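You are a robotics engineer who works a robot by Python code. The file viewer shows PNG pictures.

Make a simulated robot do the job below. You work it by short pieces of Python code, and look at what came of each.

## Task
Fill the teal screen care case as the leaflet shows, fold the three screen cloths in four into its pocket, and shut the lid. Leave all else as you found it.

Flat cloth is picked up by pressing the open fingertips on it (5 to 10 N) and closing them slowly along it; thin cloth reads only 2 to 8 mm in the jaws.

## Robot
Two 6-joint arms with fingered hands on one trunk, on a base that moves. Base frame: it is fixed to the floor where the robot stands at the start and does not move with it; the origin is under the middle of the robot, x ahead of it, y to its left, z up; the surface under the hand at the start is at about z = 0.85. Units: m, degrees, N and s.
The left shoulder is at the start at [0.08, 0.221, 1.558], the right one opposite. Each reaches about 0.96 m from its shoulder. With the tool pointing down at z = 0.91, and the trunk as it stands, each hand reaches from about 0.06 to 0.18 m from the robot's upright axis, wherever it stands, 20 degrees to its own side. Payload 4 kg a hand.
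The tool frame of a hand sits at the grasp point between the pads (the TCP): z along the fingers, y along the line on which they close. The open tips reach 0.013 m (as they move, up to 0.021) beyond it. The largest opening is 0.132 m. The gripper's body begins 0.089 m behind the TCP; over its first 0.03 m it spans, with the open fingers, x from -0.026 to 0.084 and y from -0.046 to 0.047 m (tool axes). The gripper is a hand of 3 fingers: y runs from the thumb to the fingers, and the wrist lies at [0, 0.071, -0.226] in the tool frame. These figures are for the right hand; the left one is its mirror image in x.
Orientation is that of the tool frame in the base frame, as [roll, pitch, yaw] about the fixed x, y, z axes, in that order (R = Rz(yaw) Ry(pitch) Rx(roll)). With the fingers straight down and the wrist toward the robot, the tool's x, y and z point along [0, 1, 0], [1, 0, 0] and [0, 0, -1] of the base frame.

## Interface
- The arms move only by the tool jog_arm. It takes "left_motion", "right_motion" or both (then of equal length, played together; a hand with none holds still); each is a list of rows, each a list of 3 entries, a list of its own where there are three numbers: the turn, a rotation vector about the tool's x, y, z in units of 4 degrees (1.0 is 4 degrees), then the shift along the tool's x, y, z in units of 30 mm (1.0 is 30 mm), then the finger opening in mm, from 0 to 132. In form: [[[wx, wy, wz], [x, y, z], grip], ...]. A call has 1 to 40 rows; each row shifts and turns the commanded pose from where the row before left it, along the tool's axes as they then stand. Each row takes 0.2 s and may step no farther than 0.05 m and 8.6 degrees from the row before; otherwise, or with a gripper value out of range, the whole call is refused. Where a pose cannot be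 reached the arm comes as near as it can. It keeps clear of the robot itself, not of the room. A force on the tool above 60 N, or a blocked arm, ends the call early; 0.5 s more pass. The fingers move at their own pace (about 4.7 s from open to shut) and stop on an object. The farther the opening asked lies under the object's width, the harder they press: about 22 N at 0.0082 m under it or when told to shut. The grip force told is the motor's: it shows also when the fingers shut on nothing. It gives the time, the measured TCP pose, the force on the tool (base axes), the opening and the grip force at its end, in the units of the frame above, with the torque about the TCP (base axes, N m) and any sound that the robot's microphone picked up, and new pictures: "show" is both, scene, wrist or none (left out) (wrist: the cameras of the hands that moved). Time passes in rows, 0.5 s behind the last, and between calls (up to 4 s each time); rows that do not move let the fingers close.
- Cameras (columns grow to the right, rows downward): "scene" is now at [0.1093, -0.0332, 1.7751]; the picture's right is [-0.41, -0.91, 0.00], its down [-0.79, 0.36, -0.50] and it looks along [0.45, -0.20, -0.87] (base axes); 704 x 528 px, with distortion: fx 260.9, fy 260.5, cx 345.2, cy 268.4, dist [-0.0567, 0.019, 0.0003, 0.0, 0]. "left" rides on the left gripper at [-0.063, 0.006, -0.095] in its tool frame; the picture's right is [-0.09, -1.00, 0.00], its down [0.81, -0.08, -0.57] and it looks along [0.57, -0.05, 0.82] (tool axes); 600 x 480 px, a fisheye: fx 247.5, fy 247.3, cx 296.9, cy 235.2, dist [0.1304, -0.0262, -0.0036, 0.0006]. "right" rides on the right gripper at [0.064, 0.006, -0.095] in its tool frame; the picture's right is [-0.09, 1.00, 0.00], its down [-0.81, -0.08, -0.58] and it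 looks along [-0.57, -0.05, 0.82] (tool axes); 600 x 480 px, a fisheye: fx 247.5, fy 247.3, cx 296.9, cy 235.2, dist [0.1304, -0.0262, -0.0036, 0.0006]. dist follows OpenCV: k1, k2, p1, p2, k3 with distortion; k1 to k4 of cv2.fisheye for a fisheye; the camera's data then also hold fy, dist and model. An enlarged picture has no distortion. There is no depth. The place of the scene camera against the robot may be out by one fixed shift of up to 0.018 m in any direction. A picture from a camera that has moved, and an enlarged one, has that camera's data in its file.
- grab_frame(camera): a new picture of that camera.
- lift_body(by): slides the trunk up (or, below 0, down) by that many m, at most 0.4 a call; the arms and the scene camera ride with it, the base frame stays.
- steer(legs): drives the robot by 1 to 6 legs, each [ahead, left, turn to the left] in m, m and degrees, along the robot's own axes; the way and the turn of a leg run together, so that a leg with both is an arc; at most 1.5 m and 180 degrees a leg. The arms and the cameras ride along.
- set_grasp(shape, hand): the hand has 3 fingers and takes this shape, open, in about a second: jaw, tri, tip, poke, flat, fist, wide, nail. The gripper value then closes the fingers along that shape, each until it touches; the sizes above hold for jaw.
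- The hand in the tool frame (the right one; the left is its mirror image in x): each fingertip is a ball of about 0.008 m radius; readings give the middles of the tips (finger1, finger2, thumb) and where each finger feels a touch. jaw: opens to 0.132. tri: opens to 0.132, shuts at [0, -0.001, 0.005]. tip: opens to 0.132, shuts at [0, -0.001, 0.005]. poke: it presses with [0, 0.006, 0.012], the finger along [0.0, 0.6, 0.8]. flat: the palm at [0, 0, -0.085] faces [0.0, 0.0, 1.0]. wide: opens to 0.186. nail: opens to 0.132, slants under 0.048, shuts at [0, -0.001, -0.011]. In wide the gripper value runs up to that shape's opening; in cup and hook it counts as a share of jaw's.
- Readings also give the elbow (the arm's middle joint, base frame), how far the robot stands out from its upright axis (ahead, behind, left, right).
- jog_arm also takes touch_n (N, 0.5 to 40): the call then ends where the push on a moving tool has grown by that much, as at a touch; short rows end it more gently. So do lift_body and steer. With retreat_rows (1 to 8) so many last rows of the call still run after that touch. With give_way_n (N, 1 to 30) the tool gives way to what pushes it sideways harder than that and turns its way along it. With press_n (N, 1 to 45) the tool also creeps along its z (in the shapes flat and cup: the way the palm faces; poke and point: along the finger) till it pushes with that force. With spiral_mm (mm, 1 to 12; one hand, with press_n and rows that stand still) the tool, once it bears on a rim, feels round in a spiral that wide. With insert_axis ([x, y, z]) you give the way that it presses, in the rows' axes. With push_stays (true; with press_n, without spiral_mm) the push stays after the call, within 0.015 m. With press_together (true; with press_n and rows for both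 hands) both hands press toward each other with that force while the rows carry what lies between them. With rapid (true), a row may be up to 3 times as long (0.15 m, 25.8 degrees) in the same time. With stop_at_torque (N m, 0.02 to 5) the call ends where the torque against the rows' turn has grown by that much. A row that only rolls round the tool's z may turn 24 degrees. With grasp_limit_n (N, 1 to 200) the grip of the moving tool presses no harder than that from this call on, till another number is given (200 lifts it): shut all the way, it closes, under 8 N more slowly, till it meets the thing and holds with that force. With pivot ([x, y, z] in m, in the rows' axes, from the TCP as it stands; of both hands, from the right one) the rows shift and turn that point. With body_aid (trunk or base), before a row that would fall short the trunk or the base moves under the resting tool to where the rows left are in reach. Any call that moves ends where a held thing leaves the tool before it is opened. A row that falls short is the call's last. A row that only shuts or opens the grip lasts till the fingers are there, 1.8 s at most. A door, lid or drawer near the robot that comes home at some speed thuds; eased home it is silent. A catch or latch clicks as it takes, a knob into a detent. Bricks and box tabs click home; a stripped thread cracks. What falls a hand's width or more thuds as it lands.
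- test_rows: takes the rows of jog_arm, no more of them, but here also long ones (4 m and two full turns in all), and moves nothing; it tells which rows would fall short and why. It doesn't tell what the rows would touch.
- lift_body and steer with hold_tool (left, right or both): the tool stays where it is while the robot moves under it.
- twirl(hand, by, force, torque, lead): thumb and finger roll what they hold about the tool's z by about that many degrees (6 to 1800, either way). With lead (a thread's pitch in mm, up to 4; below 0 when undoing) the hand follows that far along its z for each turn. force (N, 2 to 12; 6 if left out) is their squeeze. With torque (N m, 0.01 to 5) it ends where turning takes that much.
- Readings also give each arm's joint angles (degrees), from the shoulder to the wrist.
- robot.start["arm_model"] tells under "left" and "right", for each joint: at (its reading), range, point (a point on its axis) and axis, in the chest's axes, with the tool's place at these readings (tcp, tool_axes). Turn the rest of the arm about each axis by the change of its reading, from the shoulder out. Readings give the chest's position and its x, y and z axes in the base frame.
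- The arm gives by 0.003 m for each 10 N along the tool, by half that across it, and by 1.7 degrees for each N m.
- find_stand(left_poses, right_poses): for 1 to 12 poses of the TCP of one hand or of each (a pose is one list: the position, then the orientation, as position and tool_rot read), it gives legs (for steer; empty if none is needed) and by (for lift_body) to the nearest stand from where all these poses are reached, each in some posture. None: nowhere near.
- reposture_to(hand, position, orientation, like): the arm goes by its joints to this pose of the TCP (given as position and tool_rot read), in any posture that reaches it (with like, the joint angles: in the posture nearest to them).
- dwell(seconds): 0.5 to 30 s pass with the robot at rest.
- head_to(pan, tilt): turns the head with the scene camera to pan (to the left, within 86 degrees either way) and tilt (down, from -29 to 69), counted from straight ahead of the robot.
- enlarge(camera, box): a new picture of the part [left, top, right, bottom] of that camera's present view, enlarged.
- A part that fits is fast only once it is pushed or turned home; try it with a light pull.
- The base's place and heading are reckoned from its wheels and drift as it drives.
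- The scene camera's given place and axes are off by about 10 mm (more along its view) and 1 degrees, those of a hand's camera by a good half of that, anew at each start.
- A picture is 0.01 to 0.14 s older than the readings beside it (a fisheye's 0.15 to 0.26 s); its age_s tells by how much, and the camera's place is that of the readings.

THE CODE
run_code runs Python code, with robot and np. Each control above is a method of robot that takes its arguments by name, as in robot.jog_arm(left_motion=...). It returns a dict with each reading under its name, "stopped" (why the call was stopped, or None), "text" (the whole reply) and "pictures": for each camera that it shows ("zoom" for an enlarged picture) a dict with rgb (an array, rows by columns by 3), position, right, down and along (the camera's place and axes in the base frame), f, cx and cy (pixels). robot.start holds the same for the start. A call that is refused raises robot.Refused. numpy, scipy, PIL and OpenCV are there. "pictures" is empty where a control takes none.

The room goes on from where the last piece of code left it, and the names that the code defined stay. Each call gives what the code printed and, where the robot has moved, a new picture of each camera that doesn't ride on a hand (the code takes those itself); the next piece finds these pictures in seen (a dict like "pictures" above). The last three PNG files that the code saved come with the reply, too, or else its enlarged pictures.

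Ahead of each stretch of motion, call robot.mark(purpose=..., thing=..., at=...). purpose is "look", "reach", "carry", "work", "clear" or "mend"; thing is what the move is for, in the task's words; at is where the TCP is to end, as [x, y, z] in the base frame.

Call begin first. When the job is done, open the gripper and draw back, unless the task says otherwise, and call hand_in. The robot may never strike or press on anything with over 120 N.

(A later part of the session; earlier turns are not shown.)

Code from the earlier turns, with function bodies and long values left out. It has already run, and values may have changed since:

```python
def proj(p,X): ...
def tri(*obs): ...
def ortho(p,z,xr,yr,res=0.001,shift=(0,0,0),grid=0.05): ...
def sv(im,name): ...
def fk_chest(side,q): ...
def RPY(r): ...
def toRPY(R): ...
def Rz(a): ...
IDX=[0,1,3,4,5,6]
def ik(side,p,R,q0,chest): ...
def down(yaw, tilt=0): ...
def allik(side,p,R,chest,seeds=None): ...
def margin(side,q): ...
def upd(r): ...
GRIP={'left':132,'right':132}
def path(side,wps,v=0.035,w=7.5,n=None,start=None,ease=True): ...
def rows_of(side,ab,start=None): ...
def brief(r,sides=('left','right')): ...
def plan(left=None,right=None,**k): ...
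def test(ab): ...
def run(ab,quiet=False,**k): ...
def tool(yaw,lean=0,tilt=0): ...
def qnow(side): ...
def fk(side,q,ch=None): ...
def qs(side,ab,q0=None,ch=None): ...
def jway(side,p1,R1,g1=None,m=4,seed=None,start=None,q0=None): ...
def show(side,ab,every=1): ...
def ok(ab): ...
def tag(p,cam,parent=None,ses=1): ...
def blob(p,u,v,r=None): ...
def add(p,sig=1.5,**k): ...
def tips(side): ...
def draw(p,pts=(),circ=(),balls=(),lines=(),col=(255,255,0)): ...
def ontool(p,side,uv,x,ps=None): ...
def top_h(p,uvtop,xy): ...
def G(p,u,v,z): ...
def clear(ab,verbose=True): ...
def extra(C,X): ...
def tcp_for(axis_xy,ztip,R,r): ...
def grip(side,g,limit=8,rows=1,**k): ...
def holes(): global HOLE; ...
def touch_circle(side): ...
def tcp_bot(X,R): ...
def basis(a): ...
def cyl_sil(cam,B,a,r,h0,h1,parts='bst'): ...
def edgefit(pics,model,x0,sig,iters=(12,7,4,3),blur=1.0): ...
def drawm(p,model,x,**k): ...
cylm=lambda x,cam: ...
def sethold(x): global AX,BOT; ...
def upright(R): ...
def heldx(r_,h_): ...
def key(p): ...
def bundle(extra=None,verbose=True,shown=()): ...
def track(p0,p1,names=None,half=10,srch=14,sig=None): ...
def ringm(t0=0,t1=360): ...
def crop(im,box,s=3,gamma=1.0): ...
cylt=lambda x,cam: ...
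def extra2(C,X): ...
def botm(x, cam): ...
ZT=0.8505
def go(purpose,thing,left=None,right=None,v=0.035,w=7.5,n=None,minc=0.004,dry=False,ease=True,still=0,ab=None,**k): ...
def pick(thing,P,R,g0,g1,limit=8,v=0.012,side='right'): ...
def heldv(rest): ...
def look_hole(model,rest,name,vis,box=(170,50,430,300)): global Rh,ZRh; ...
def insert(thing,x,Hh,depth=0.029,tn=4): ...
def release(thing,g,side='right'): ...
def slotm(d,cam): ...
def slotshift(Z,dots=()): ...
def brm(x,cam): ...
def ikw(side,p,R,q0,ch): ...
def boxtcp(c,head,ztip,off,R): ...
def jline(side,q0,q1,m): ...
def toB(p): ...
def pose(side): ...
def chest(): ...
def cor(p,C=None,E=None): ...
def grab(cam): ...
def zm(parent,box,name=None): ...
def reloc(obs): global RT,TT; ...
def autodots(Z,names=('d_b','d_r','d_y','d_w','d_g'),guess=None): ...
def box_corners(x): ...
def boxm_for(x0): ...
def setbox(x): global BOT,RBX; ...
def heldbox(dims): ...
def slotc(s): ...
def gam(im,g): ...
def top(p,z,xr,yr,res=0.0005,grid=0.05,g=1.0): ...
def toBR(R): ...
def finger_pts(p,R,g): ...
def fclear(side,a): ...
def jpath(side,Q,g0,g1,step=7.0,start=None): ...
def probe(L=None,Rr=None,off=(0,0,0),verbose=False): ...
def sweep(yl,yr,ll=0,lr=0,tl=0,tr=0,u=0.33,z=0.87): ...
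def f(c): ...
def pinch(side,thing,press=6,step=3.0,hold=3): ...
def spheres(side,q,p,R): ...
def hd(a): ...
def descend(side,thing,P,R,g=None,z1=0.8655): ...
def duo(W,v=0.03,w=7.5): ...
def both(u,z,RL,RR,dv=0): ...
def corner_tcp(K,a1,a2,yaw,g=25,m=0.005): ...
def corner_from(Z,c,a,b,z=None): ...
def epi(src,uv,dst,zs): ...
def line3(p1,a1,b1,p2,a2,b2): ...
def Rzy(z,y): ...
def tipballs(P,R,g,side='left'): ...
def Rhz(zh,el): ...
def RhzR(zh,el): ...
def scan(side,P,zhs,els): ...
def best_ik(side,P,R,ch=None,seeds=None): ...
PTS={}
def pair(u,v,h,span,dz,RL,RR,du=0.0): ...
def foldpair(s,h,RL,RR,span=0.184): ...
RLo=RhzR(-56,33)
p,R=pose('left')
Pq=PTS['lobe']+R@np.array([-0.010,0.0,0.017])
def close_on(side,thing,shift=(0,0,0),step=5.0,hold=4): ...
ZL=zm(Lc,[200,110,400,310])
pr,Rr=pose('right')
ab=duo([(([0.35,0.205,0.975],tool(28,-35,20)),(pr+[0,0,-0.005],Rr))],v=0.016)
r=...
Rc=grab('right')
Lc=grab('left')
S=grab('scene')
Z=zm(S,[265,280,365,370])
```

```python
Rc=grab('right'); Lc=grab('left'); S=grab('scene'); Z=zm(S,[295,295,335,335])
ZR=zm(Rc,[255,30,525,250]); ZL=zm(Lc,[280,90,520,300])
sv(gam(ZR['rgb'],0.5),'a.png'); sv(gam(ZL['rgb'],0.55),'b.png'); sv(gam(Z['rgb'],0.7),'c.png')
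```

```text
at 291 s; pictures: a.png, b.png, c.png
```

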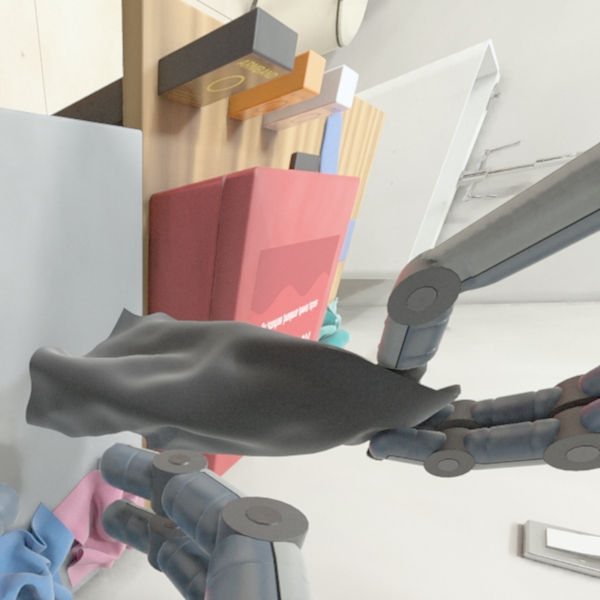

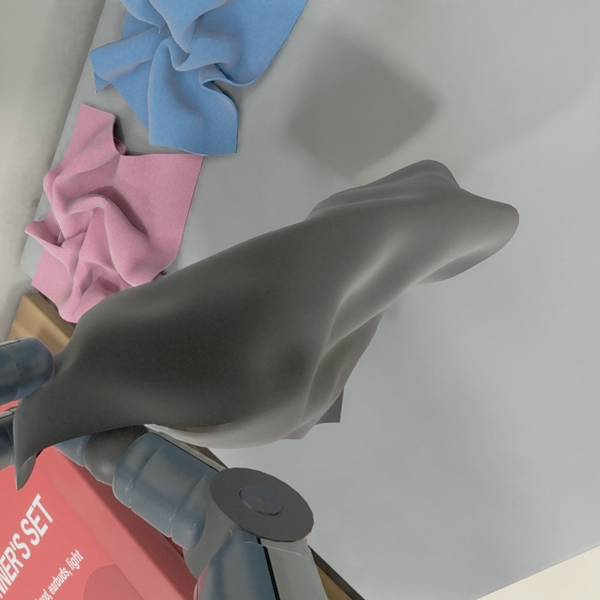

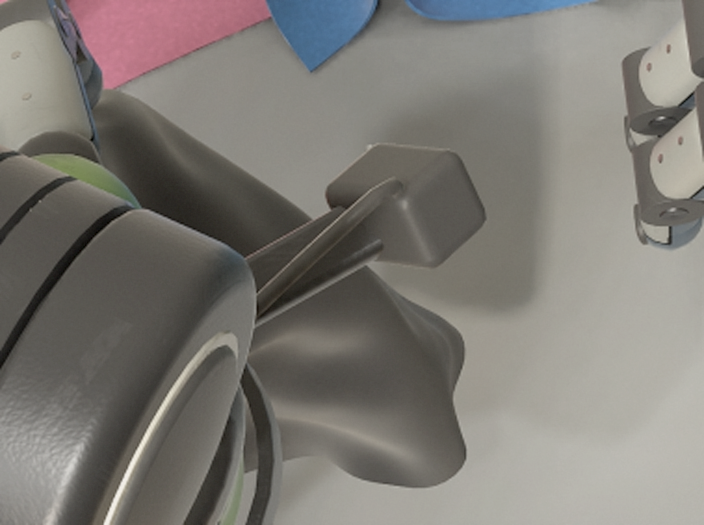

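```python
r=go('mend','black screen cloth',left=[([0.335,0.30,1.062],tool(5,0,46),0)],right=[([0.32,-0.12,1.03],tool(88,0,35),30)],v=0.022,still=1)
if r:
    r=go('mend','black screen cloth',left=[([0.333,0.265,1.03],tool(3,3,45),0),([0.328,0.20,0.988],tool(2,8,43),0),([0.322,0.12,0.935],tool(0,13,42),0),([0.318,0.058,0.895],tool(0,18,42),0)],v=0.012,still=3)
Rc=grab('right'); Lc=grab('left'); S=grab('scene'); Z=zm(S,[265,285,365,375])
sv(gam(Rc['rgb'],0.6),'a.png'); sv(gam(Lc['rgb'],0.6),'b.png'); sv(gam(Z['rgb'],0.7),'c.png')
```

```text
left end q [  -9.  -23.  131.   -1. -103.   13.] min margin 12 ikerr 0.0000
right end q [  13.   -7.  116.   -5. -108. -103.] min margin 7 ikerr 0.0000
{('right', 'shelf'): (0.037, 'block', 9)}
t 293.8 stopped: None chest z 1.5574 []
  left [0.3351 0.3    1.0618] err [ 0.1  0.  -0.2] [ 0.3 -0.1  0.2] F [0.1 1.1 0.5] w 0.0073 gf 22.0
  right [ 0.3196 -0.1193  1.0309] err [-0.4  0.7  0.9] [ 0.1 -0.1 -0. ] F [-0.1 -0.2  0. ] w 0.0287 gf 0.1
left end q [-57.   4.  77. -11. -96.  56.] min margin 13 ikerr 0.0000
{('left', 'table'): (0.03, 'thumbIP', 26), ('left', 'items'): (0.043, 'pip', 26)}
t 300.1 stopped: None chest z 1.5574 []
  left [0.3182 0.0559 0.8962] err [ 0.2 -2.1  1.2] [-0.2 -0.3  0.3] F [0.1 0.9 0.9] w 0.0069 gf 22.0
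at 300 s; pictures: scene, a.png, b.png, c.png
```

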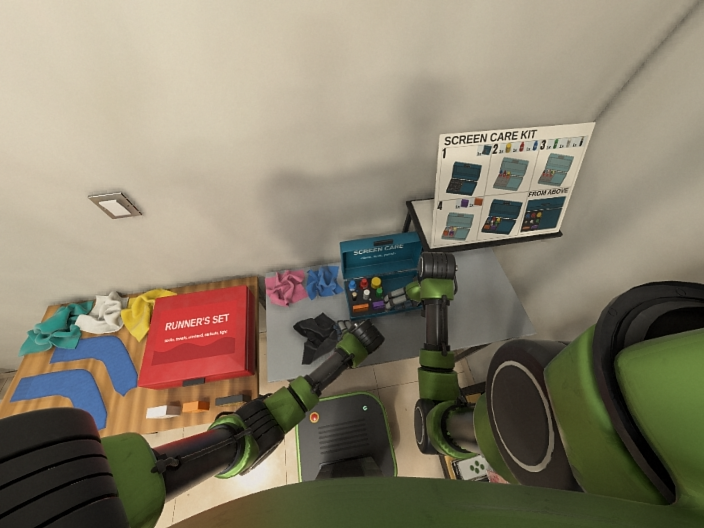

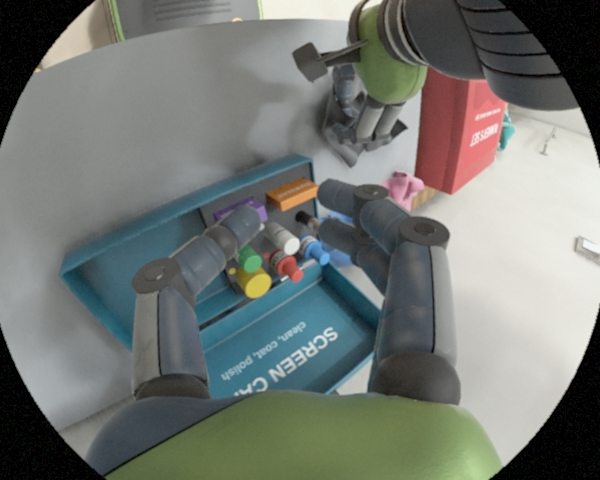

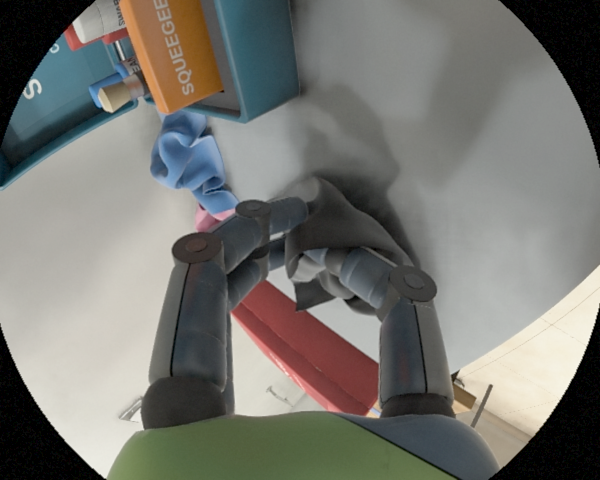

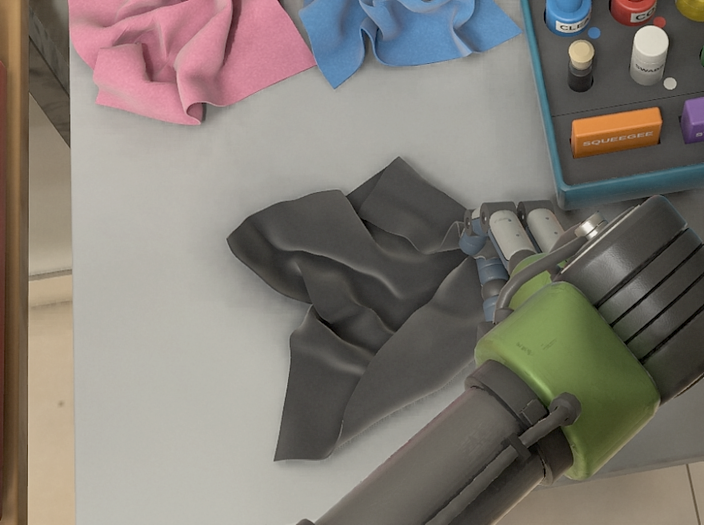

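```python
Z=zm(S,[288,303,348,358]); sv(gam(Z['rgb'],0.55),'a.png')
sv(top(Z,ZT+0.003,(0.19,0.43),(0.02,0.26),0.00035,g=0.55),'b.png')
ZR=zm(Rc,[300,50,430,180]); sv(gam(ZR['rgb'],0.55),'c.png')
```

```text
at 300 s; pictures: a.png, b.png, c.png
```

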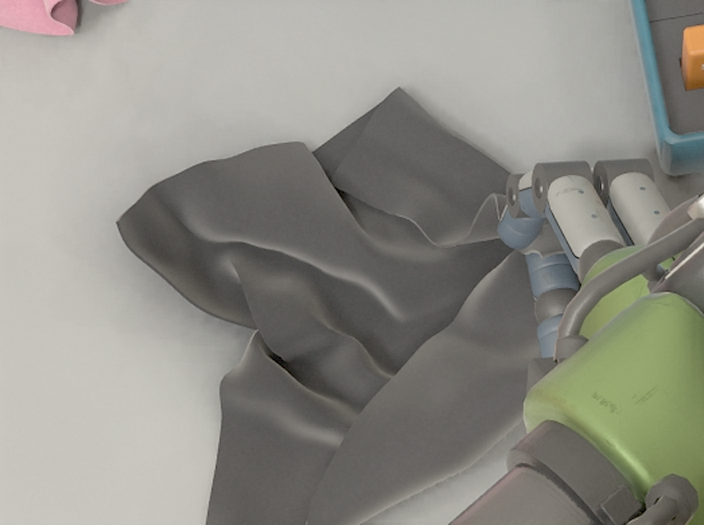

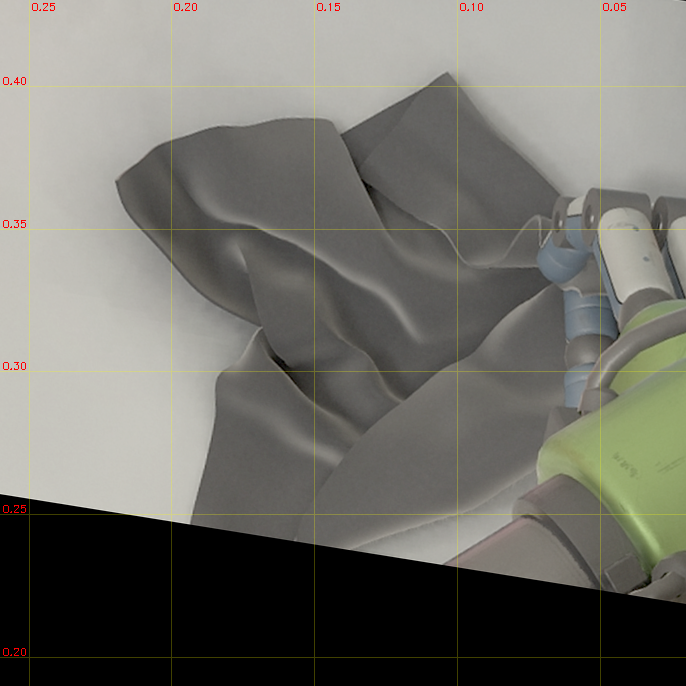

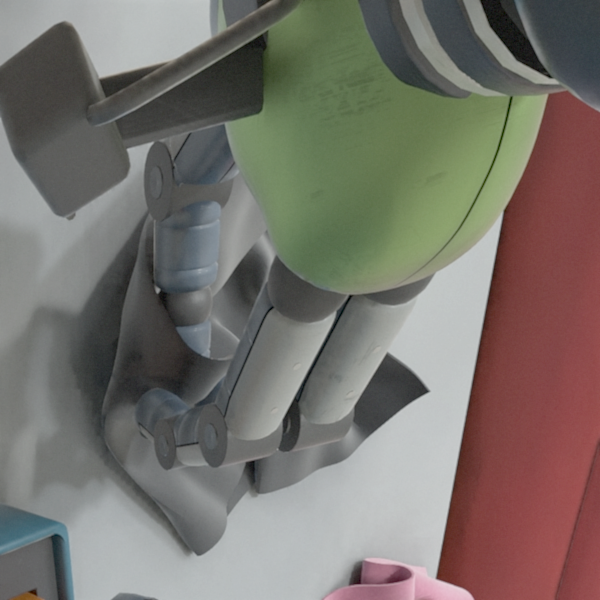

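```python
print('k2',tri((cor(Z),117,222),(cor(ZR),430,390)))
print('e k3',tri((cor(Z),303,143),(cor(ZR),262,492)))
Zb=zm(S,[295,335,335,365]); sv(gam(Zb['rgb'],0.55),'a.png')
Z3=zm(S,[290,310,320,340]); sv(gam(Z3['rgb'],0.5),'b.png')
ZL=zm(Lc,[270,220,400,330]); sv(gam(ZL['rgb'],0.5),'c.png')
for P,yaw in (([0.245,0.17,0.8645],100),([0.245,0.17,0.8645],110),([0.27,0.11,0.8645],130)):
    e_,m,q=best_ik('right',P,tool(yaw)); print(P,yaw,np.round(q[IDX]),e_,round(-m))
```

```text
k2 (array([0.3543, 0.2132, 0.8927]), [0.0014, 0.0014])
e k3 (array([0.3864, 0.1434, 0.8598]), [0.0014, 0.0014])
[0.245, 0.17, 0.8645] 100 [ -57.    9.   69.  -27. -108.  -45.] 0.0 7
[0.245, 0.17, 0.8645] 110 [ -58.    8.   71.  -31. -104.  -53.] 0.0 11
[0.27, 0.11, 0.8645] 130 [-52.  -1.  82. -39. -90. -75.] 0.0 25
at 300 s; pictures: a.png, b.png, c.png
```

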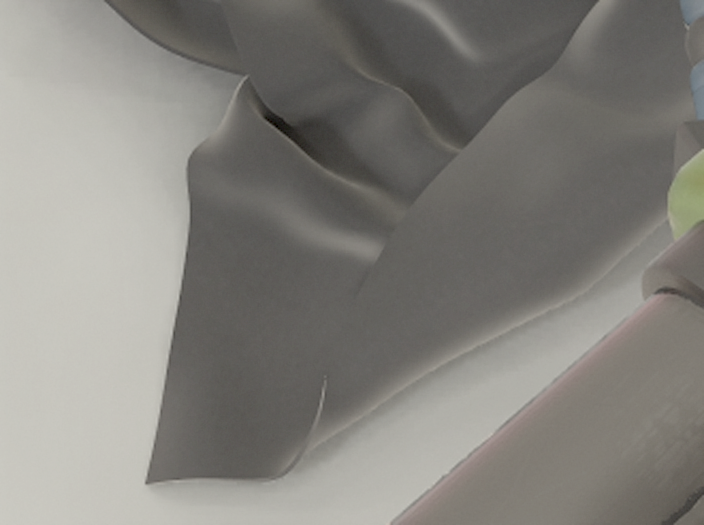

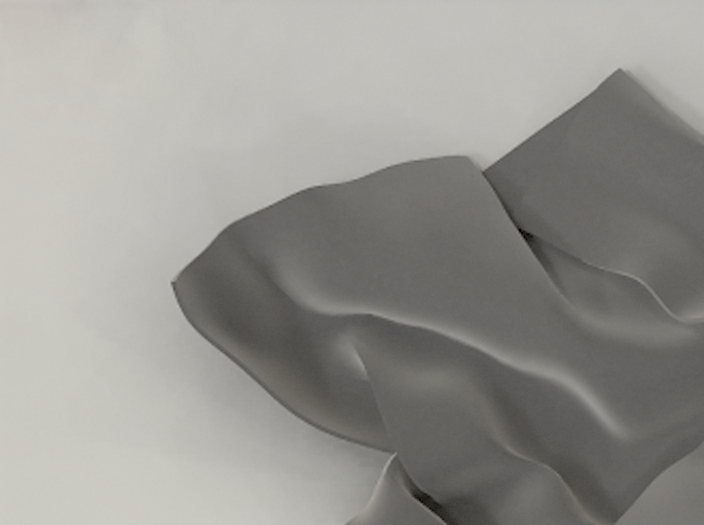

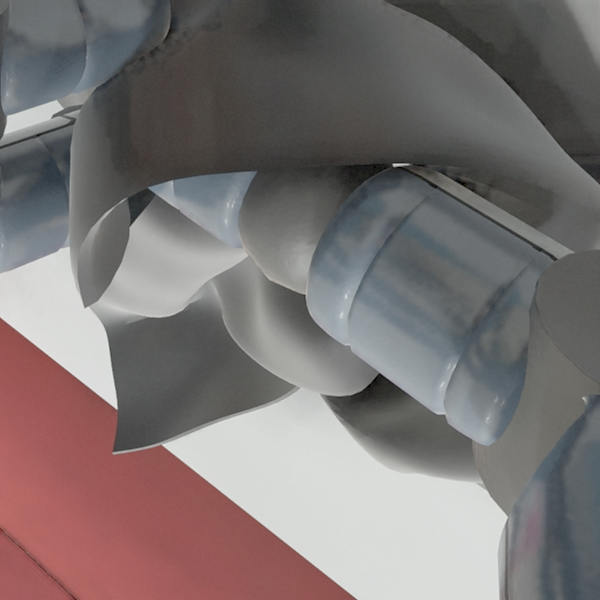

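```python
K2=np.array([0.3543,0.2132,0.8927]); RC=tool(-105,0,45); print(RC)
p,R=pose('left')
q0=np.array(qnow('left'),float); q0[IDX]=[10,0,80,30,-100,-90]
Ppre=K2-0.045*RC[:,2]
q1,e=ik('left',Ppre,RC,q0,chest()); print(np.round(q1[IDX]),e)
for zh,t in ((-105,45),(-95,45),(-105,55),(-90,55),(-80,50)):
    e_,m,q=best_ik('left',Ppre,tool(zh,0,t)); print(zh,t,np.round(q[IDX]),e_,round(-m))
print(tri((cor(Z3),174,284),(cor(ZR),430,390),(cor(ZL),113,453)))
print('edge to k1',tri((cor(Z3),290,410),(cor(ZL),300,388)),tri((cor(Z3),240,365),(cor(ZL),230,420)))
print('edge to k3',tri((cor(Z3),230,226),(cor(ZR),388,352)),tri((cor(Z3),230,226),(cor(ZR),350,428)))
```

```text
[[ 0.9659 -0.183  -0.183 ]
 [-0.2588 -0.683  -0.683 ]
 [-0.      0.7071 -0.7071]]
[   4.    2.   86.    5.  -90. -109.] 6.772526084292596e-10
-105 45 [   4.    2.   86.    5.  -90. -109.] 0.0 25
-95 45 [   5.   -1.   89.    5.  -89. -100.] 0.0 26
-105 55 [   9.    5.   79.   14.  -90. -114.] 0.0 25
-90 55 [  10.   -1.   85.   15.  -87. -101.] 0.0 28
-80 50 [  8.  -5.  92.  10. -86. -88.] 0.0 29
(array([0.354 , 0.2139, 0.8909]), [0.001, 0.0025, 0.0017])
edge to k1 (array([0.3254, 0.193 , 0.8562]), [0.0037, 0.0037]) (array([0.3352, 0.2025, 0.8692]), [0.0029, 0.0029])
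edge to k3 (array([0.3523, 0.1994, 0.8838]), [0.0147, 0.0147]) (array([0.3747, 0.2033, 0.8615]), [0.0012, 0.0012])
at 300 s; pictures: none, as the robot has not moved
```

```python
K2=np.array([0.354,0.2139,0.891]); RC=tool(-92,0,27); Ppre=K2-0.03*RC[:,2]
release('black screen cloth',24,'left')
p,R=pose('left'); P1=p-0.035*R[:,2]+[0,0,0.02]
q0=np.array(qnow('left'),float); qa,_=ik('left',P1,R,q0,chest()); qs_=q0.copy(); qs_[IDX]=[0,0,86,0,-90,-95]
Wl=jway('left',Ppre+[0,0.005,0.02],RC,24,m=4,seed=qs_,start=(P1,R),q0=qa)
Wl=[(P1,R,26)]+[(np.r_[w[0][:2],max(w[0][2],0.955 if i<3 else 0)],w[1],24) for i,w in enumerate(Wl)]+[(Ppre,RC,22)]
print([w[0].round(3).tolist() for w in Wl])
r=go('reach','black screen cloth',left=Wl,v=0.022,still=3)
Rc=grab('right'); Lc=grab('left'); S=grab('scene'); Z=zm(S,[280,295,360,375]); ZL=zm(Lc,[200,110,400,310])
if r: sv(draw({**ZL,'rgb':gam(ZL['rgb'],0.55)},pts=[K2]),'a.png'); sv(gam(Lc['rgb'],0.6),'b.png'); sv(draw({**Z,'rgb':gam(Z['rgb'],0.6)},pts=[K2]),'c.png')
```

```text
released 0.0244 None
[[0.295, 0.048, 0.941], [0.348, 0.066, 0.955], [0.375, 0.102, 0.955], [0.377, 0.157, 0.955], [0.354, 0.233, 0.938], [0.354, 0.228, 0.918]]
left end q [ -9.  -3.  94. -13. -93. -83.] min margin 9 ikerr 0.0000
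{('left', 'table'): (0.044, 'thumbIP', 1), ('left', 'redbox'): (0.037, 'thumbIP', 17)}
t 305.4 stopped: None chest z 1.5574 []
  left [0.355  0.2279 0.9164] err [ 0.5  0.4 -1.3] [-0.4  0.4 -0.2] F [-0.5  0.1  0.4] w 0.0231 gf 0.0
at 305 s; pictures: scene, a.png, b.png, c.png
```

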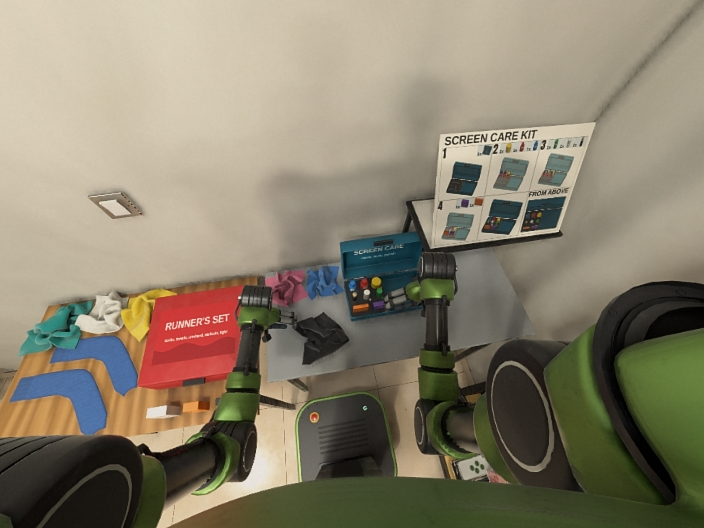

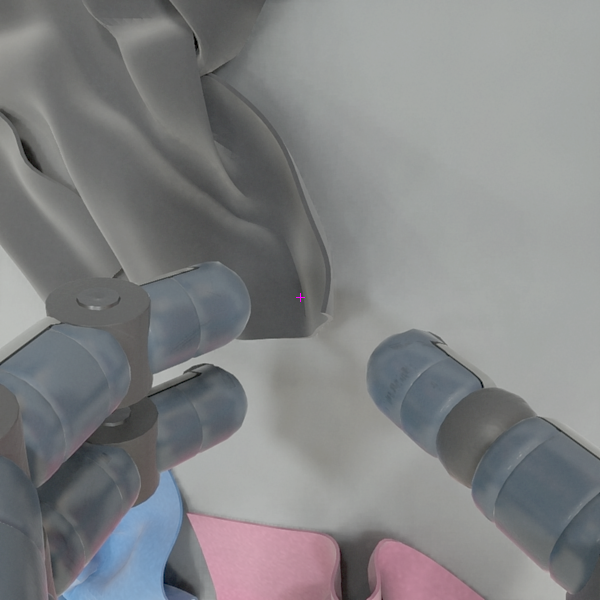

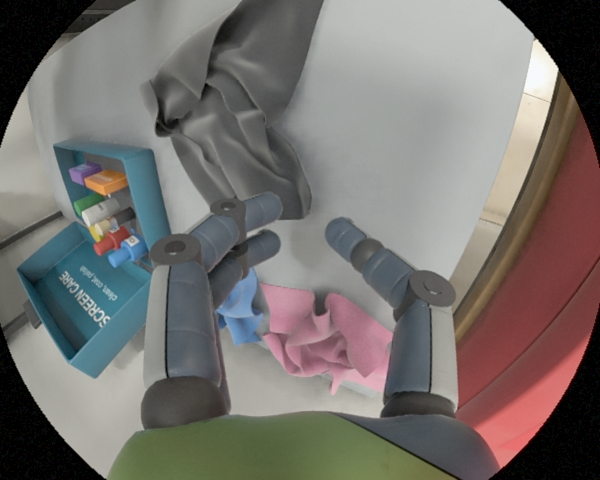

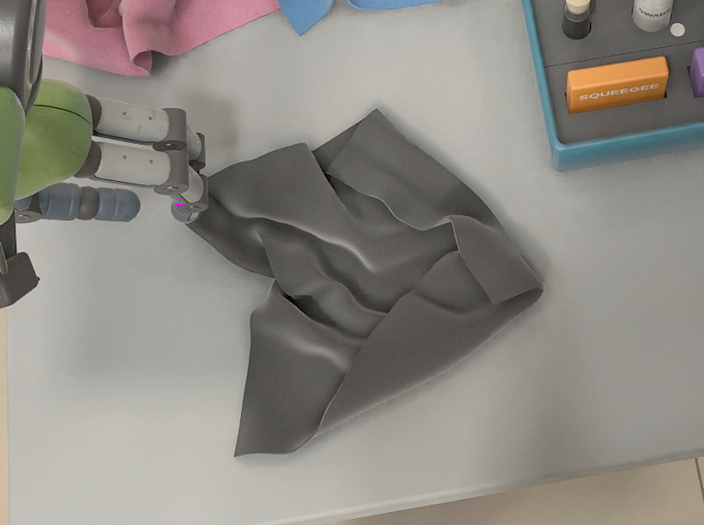

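```python
p,R=pose('left')
X,e=tri((cor(Z3),174,284),(cor(ZL),325,315)); print(X,e,R.T@(X-p))
X2,e=tri((cor(Z3),240,365),(cor(ZL),303,185)); print(X2,e,R.T@(X2-p))
Pq=X+R@np.array([0,0.002,0.012])
r=go('reach','black screen cloth',left=[(Pq,RC,22)],v=0.009,still=2)
Lc=grab('left'); ZL=zm(Lc,[200,110,400,310]); sv(gam(ZL['rgb'],0.55),'a.png')
```

```text
[0.3593 0.2159 0.8811] [0.0027, 0.0027] [ 0.005  -0.0057  0.0368]
[0.3376 0.2021 0.8687] [0.0007, 0.0007] [-0.0161  0.0016  0.0546]
left end q [-12.  -1.  84. -13. -86. -79.] min margin 23 ikerr 0.0000
{('left', 'table'): (0.024, 'thumbIP', 7), ('left', 'redbox'): (0.04, 'thumbIP', 1)}
t 307.3 stopped: None chest z 1.5574 ['left_touch: [-, -, [-0.0012, -0.0215, 0.0136]]']
  left [0.3591 0.2093 0.8724] err [0.2 0.7 1.1] [ 0.1 -0.2 -0.1] F [-0.7  0.6  2.1] w 0.0228 gf 0.1
at 307 s; pictures: scene, a.png
```

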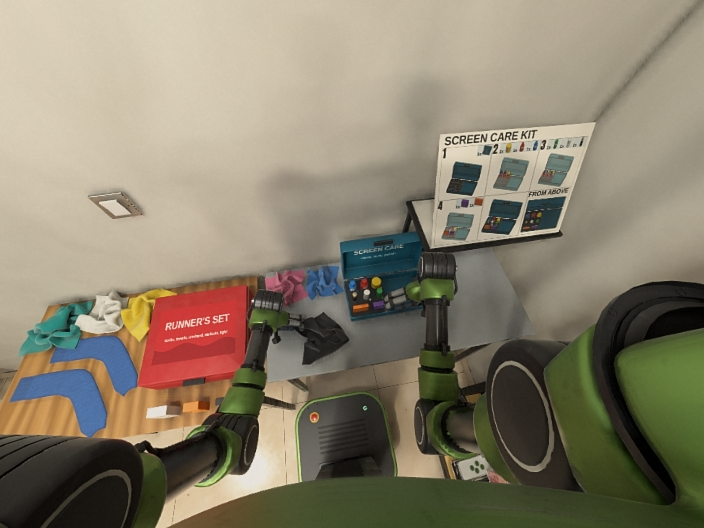

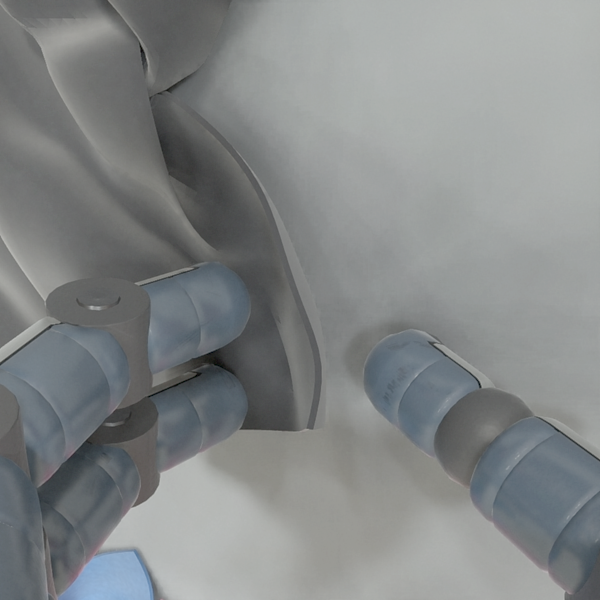

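```python
close_on('left','black screen cloth',(0,0,-0.002))
Lc=grab('left'); ZL=zm(Lc,[200,110,400,310]); sv(gam(ZL['rgb'],0.55),'a.png')
```

```text
closed None 0.0 22.2
at 311 s; pictures: scene, a.png
```

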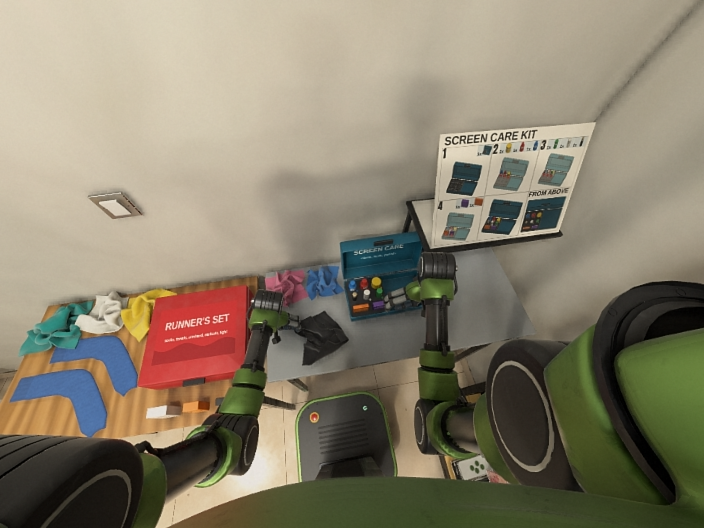

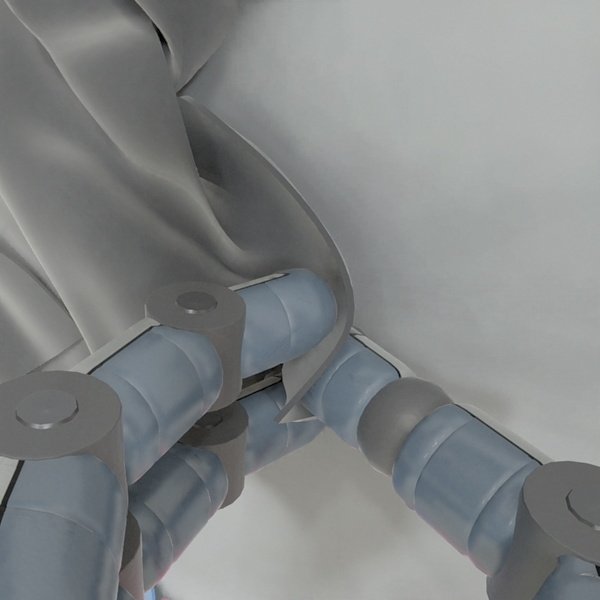

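```python
r=go('work','black screen cloth',left=[([0.38,0.23,0.90],tool(-85,0,30),0),([0.435,0.275,0.935],tool(-65,0,35),0)],right=[([0.29,-0.03,1.0],tool(100,0,25),32),([0.27,0.06,0.98],tool(108,0,15),32)],v=0.014,still=3)
Rc=grab('right'); Lc=grab('left'); S=grab('scene'); Z=zm(S,[270,290,360,375])
if r: sv(gam(Rc['rgb'],0.6),'a.png'); sv(gam(Lc['rgb'],0.6),'b.png'); sv(gam(Z['rgb'],0.6),'c.png')
```

```text
left end q [  2.   4.  88.  -5. -94. -68.] min margin 21 ikerr 0.0000
right end q [ -35.   -8.  111.  -25. -108.  -80.] min margin 7 ikerr 0.0000
{('left', 'table'): (0.029, 'thumbIP', 1), ('left', 'redbox'): (0.002, 'thumbIP', 16), ('right', 'shelf'): (0.043, 'block', 1)}
NOT RUN 0.002 19
at 311 s; pictures: scene, 757_zoom.png
```

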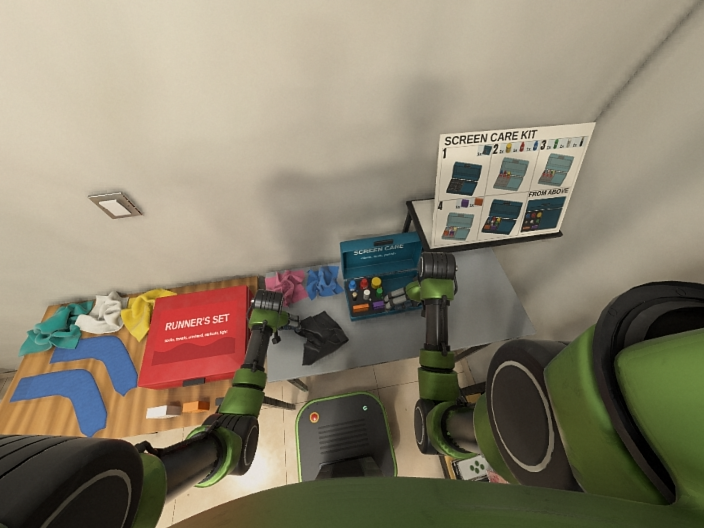

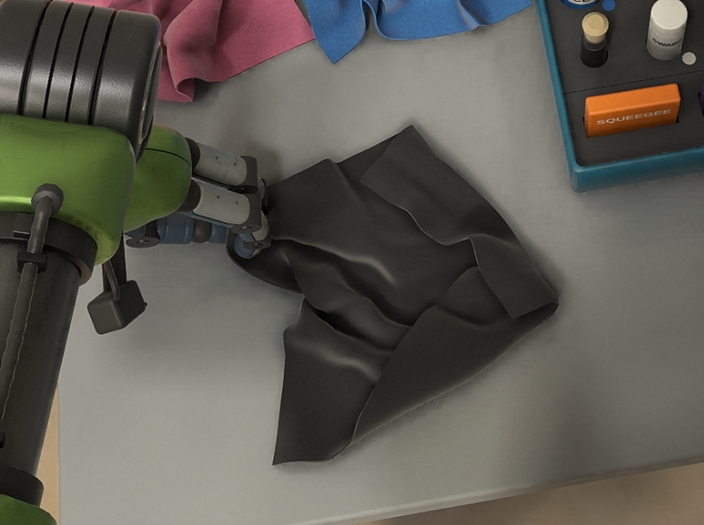

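```python
r=go('work','black screen cloth',left=[([0.38,0.225,0.905],tool(-85,0,29),0),([0.44,0.25,0.95],tool(-62,0,33),0)],right=[([0.29,-0.03,1.0],tool(100,0,25),32),([0.27,0.06,0.98],tool(108,0,15),32)],v=0.014,still=3)
Rc=grab('right'); Lc=grab('left'); S=grab('scene'); Z=zm(S,[270,290,360,375])
if r: sv(gam(Rc['rgb'],0.6),'a.png'); sv(gam(Lc['rgb'],0.6),'b.png'); sv(gam(Z['rgb'],0.6),'c.png')
```

```text
left end q [ -2.   4.  91.  -6. -98. -60.] min margin 17 ikerr 0.0000
right end q [ -35.   -8.  111.  -25. -108.  -80.] min margin 7 ikerr 0.0000
{('left', 'table'): (0.029, 'thumbIP', 1), ('left', 'redbox'): (0.031, 'thumbIP', 12), ('right', 'shelf'): (0.043, 'block', 1)}
t 314.8 stopped: None chest z 1.5574 []
  left [0.4399 0.2512 0.9502] err [-0.1  1.2  0.2] [-0.   0.2  0.4] F [-1.6  0.6  1.3] w 0.0 gf 22.0
  right [0.2701 0.0599 0.9794] err [ 0.1 -0.1 -0.6] [ 0.1 -0.1 -0.2] F [-0.2 -0.9  0.3] w 0.03 gf 0.0
at 315 s; pictures: scene, a.png, b.png, c.png
```

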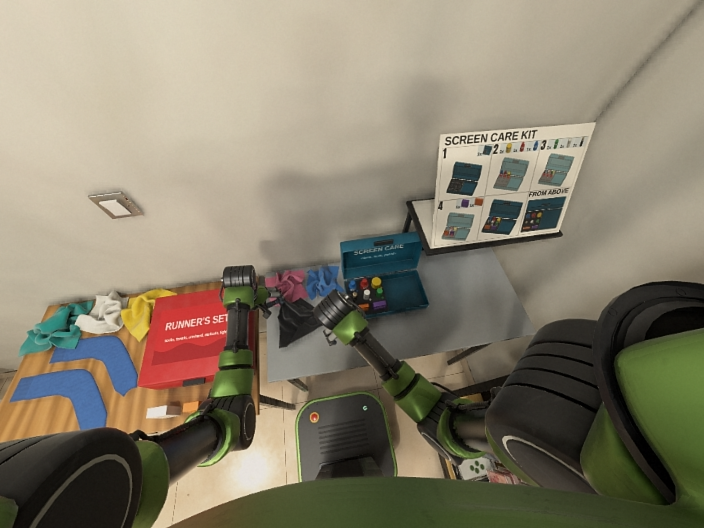

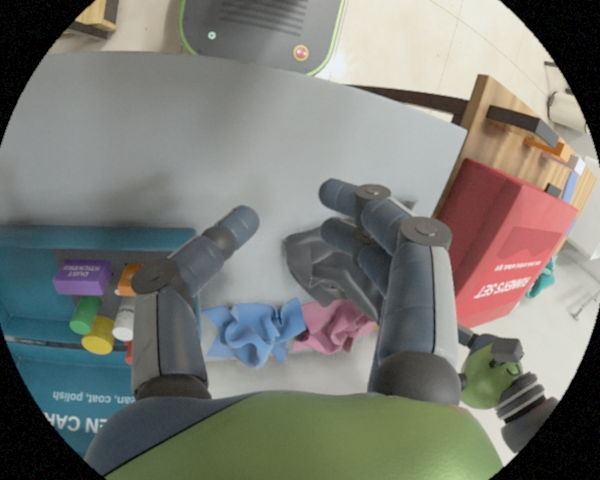

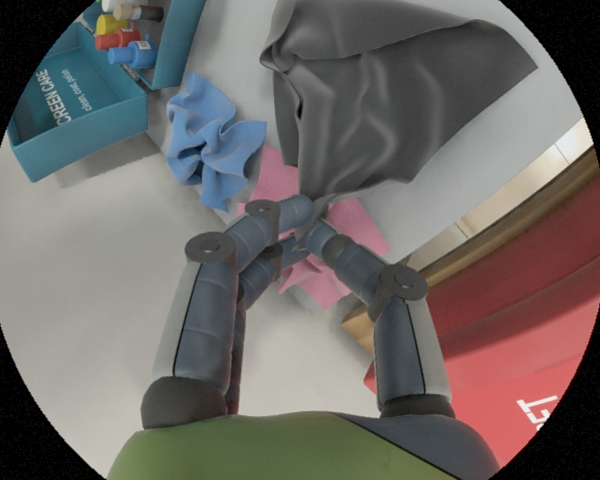

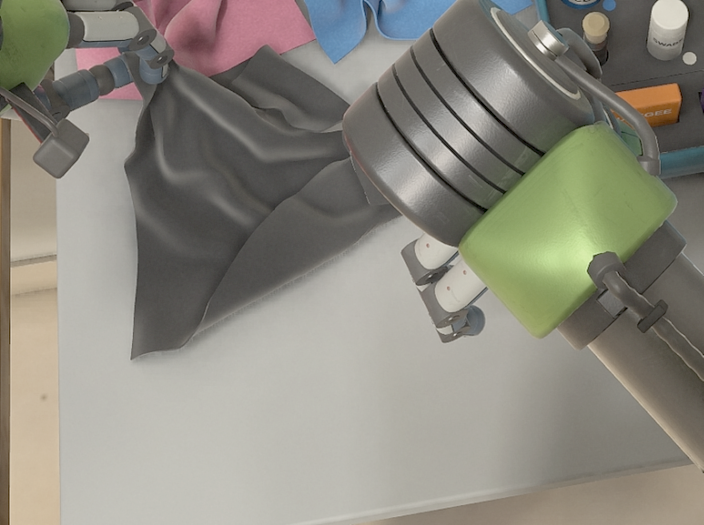

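```python
Wl=[([0.41,0.235,1.03],tool(-45,0,42),0),([0.395,0.20,1.11],tool(-15,0,54),0),([0.40,0.15,1.15],tool(5,0,62),0)]
Wr=[([0.27,0.03,0.99],tool(105,-10,30),30),([0.28,0.03,0.99],RhzR(35,30),28)]
r=go('work','black screen cloth',left=Wl,right=Wr,v=0.016,w=6.5,still=6)
Rc=grab('right'); Lc=grab('left'); S=grab('scene'); Z=zm(S,[270,280,360,365])
if r: sv(gam(Rc['rgb'],0.6),'a.png'); sv(gam(Lc['rgb'],0.6),'b.png'); sv(gam(Z['rgb'],0.6),'c.png')
```

```text
left end q [ -39.   -8.  128.  -15. -103.   38.] min margin 10 ikerr 0.0000
right end q [-50. -37. 111. -74. -56. -15.] min margin 9 ikerr 0.0000
{('left', 'redbox'): (0.038, 'thumbIP', 1)}
t 320.2 stopped: None chest z 1.5574 []
  left [0.3989 0.1492 1.1492] err [-1.1 -0.8 -0.8] [ 0.  -0.2 -0.2] F [0.5 1.  0.2] w 0.0 gf 22.0
  right [0.2801 0.0295 0.9909] err [ 0.1 -0.5  0.9] [-0.1  0.2  0.3] F [ 0.6 -0.4  1.8] w 0.0274 gf 0.0
at 320 s; pictures: scene, a.png, b.png, c.png
```

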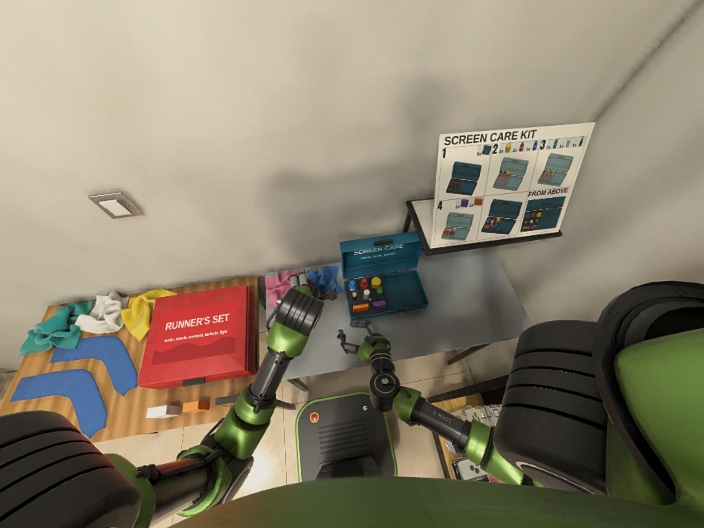

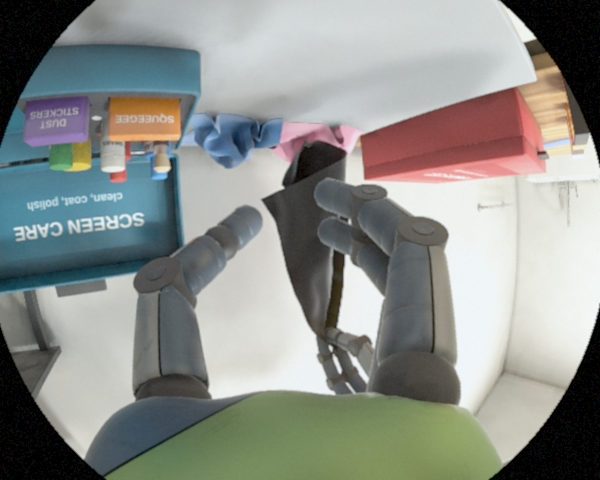

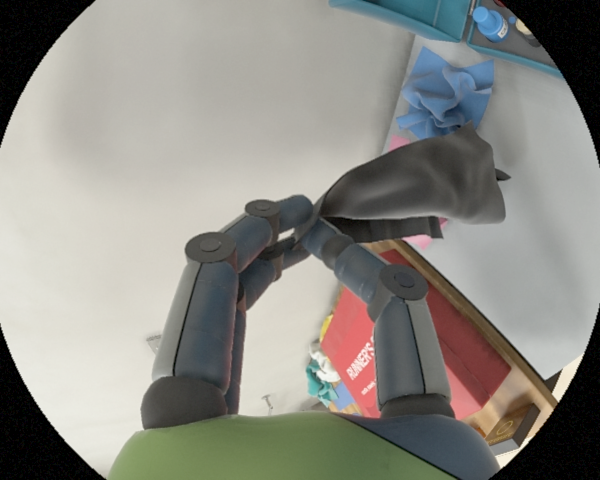

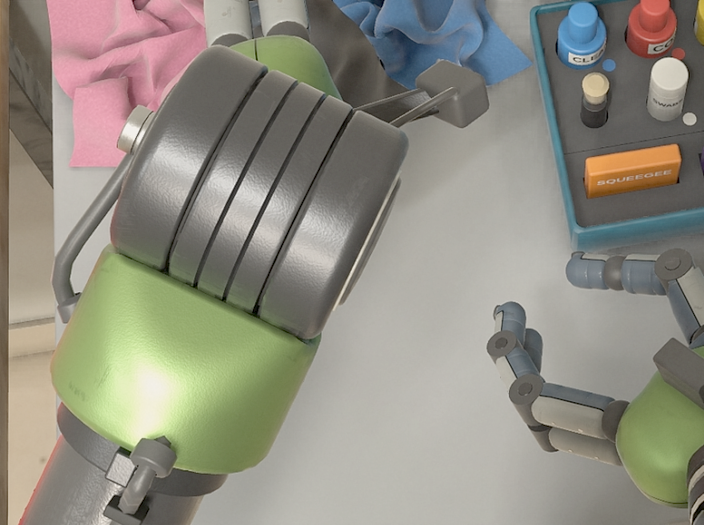

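```python
Rc=grab('right'); Lc=grab('left')
ZL=zm(Lc,[390,100,530,250]); ZR=zm(Rc,[240,130,370,270]); ZR2=zm(Rc,[220,130,420,350])
sv(gam(ZL['rgb'],0.55),'a.png'); sv(gam(ZR['rgb'],0.45),'b.png'); sv(gam(ZR2['rgb'],0.45),'c.png')
print(cor(ZL)['position'],cor(ZR)['position'])
```

```text
[0.3173 0.0698 1.2068] [ 0.1715 -0.0371  0.9871]
at 325 s; pictures: a.png, b.png, c.png
```

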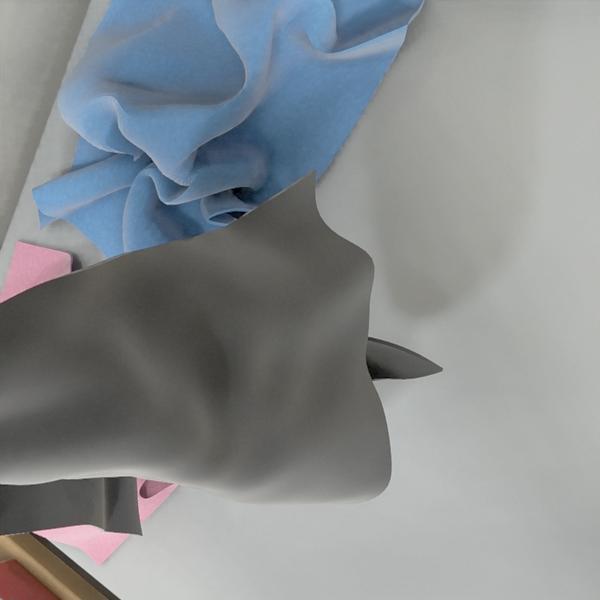

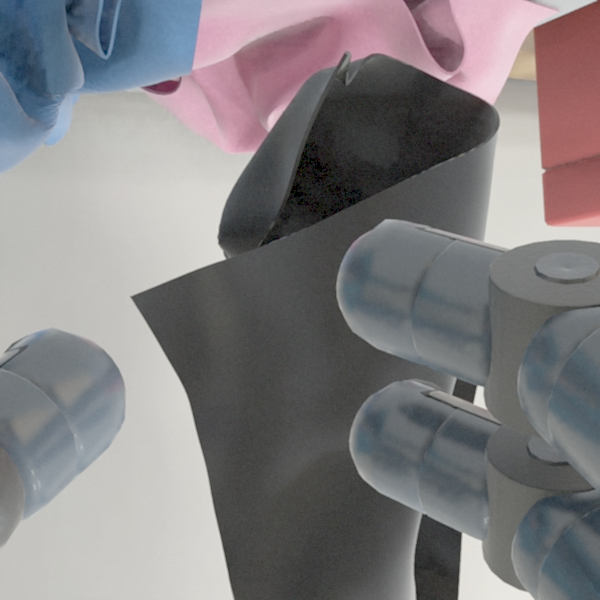

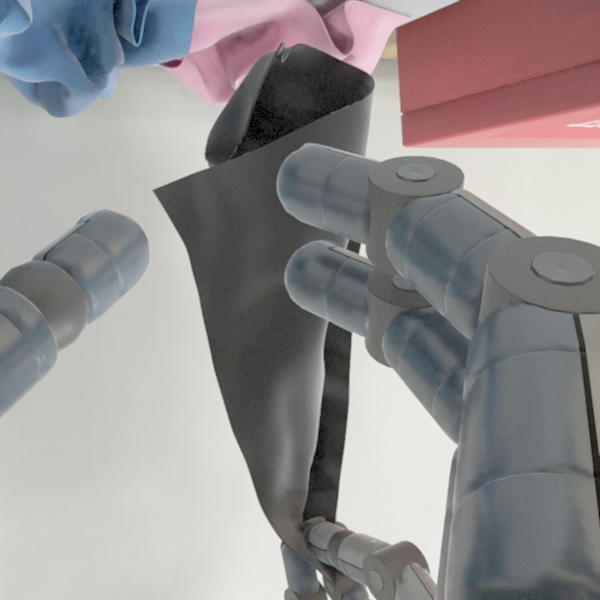

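```python
T,e=tri((cor(ZL),316,171),(cor(ZR),131,297)); print('tip',T,e,np.linalg.norm(T-pose('left')[0]))
d1,s1=line3(ZL,(316,171),(232,222),ZR,(131,297),(187,393)); d2,s2=line3(ZL,(316,171),(330,232),ZR,(131,297),(225,260)); print(d1,s1,d2,s2,np.degrees(np.arccos(d1@d2)))
for a,b in (((232,222),(187,393)),((372,262),(240,255)),((372,262),(290,236)),((330,232),(190,275)),((385,492),(497,125)),((442,369),(347,52))):
    print(a,b,tri((cor(ZL),*a),(cor(ZR),*b)))
print('body right',[np.round(x,3) for x in epi(ZR,(220,240),None,[0.95,0.94,0.93,0.92])])
```

```text
tip [0.4244 0.086  0.9657] [0.0006, 0.0006] 0.19572454208978748
[0.0323 0.4845 0.8742] 0.4006969188109338 [-0.6015  0.7506 -0.2734] 0.8783707160580551 83.95722278474113
(232, 222) (187, 393) (array([0.4243, 0.1003, 0.9933]), [0.001, 0.001])
(372, 262) (240, 255) (array([0.3998, 0.1048, 0.958 ]), [0.0023, 0.0023])
(372, 262) (290, 236) (array([0.3966, 0.1106, 0.9549]), [0.0092, 0.0092])
(330, 232) (190, 275) (array([0.4137, 0.0992, 0.9612]), [0.0005, 0.0005])
(385, 492) (497, 125) (array([0.3649, 0.1668, 0.929 ]), [0.0019, 0.0019])
(442, 369) (347, 52) (array([0.381 , 0.1319, 0.9089]), [0.0012, 0.0012])
body right [array([0.426, 0.118, 0.95 ]), array([0.494, 0.159, 0.94 ]), array([0.563, 0.201, 0.93 ]), array([0.631, 0.243, 0.92 ])]
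at 325 s; pictures: none, as the robot has not moved
```

```python
RK=RhzR(75,20); Tg=np.array([0.352,0.105,0.97])
r=go('reach','black screen cloth',left=[([0.355,0.175,1.153],tool(-18,0,64),0)],right=[(Tg-0.06*RK[:,2],RK,26)],v=0.014,w=6.5,still=8)
Rc=grab('right'); Lc=grab('left')
if r:
    ZL=zm(Lc,[390,90,540,240]); ZR=zm(Rc,[210,110,390,290])
    sv(gam(ZL['rgb'],0.55),'a.png'); sv(gam(ZR['rgb'],0.45),'b.png')
```

```text
left end q [-26. -23. 139.  -3. -93.   7.] min margin 8 ikerr 0.0000
right end q [  -2.  -23.  104.   61.  -30. -172.] min margin 0 ikerr 0.0440
{('right', 'items'): (0.045, 'cam', 8)}
right hand would fall short: row 4, 5, 6, 7 (row 4: the arm can't take that pose from this posture; short by 0.004 m and 2.0 degrees; another posture of the arm reaches the last pose; with body_aid the robot looks for a place from which the rows are in reach)
left fingertips at the last pose, as now bent (base frame): [[0.38, 0.081, 1.154], [0.39, 0.102, 1.152], [0.381, 0.094, 1.148]]
right fingertips at the last pose, as now bent (base frame): [[0.317, -0.012, 0.977], [0.32, -0.005, 1.0], [0.358, -0.03, 0.989]]
NOT RUN 0.045 16
at 325 s; pictures: scene
```

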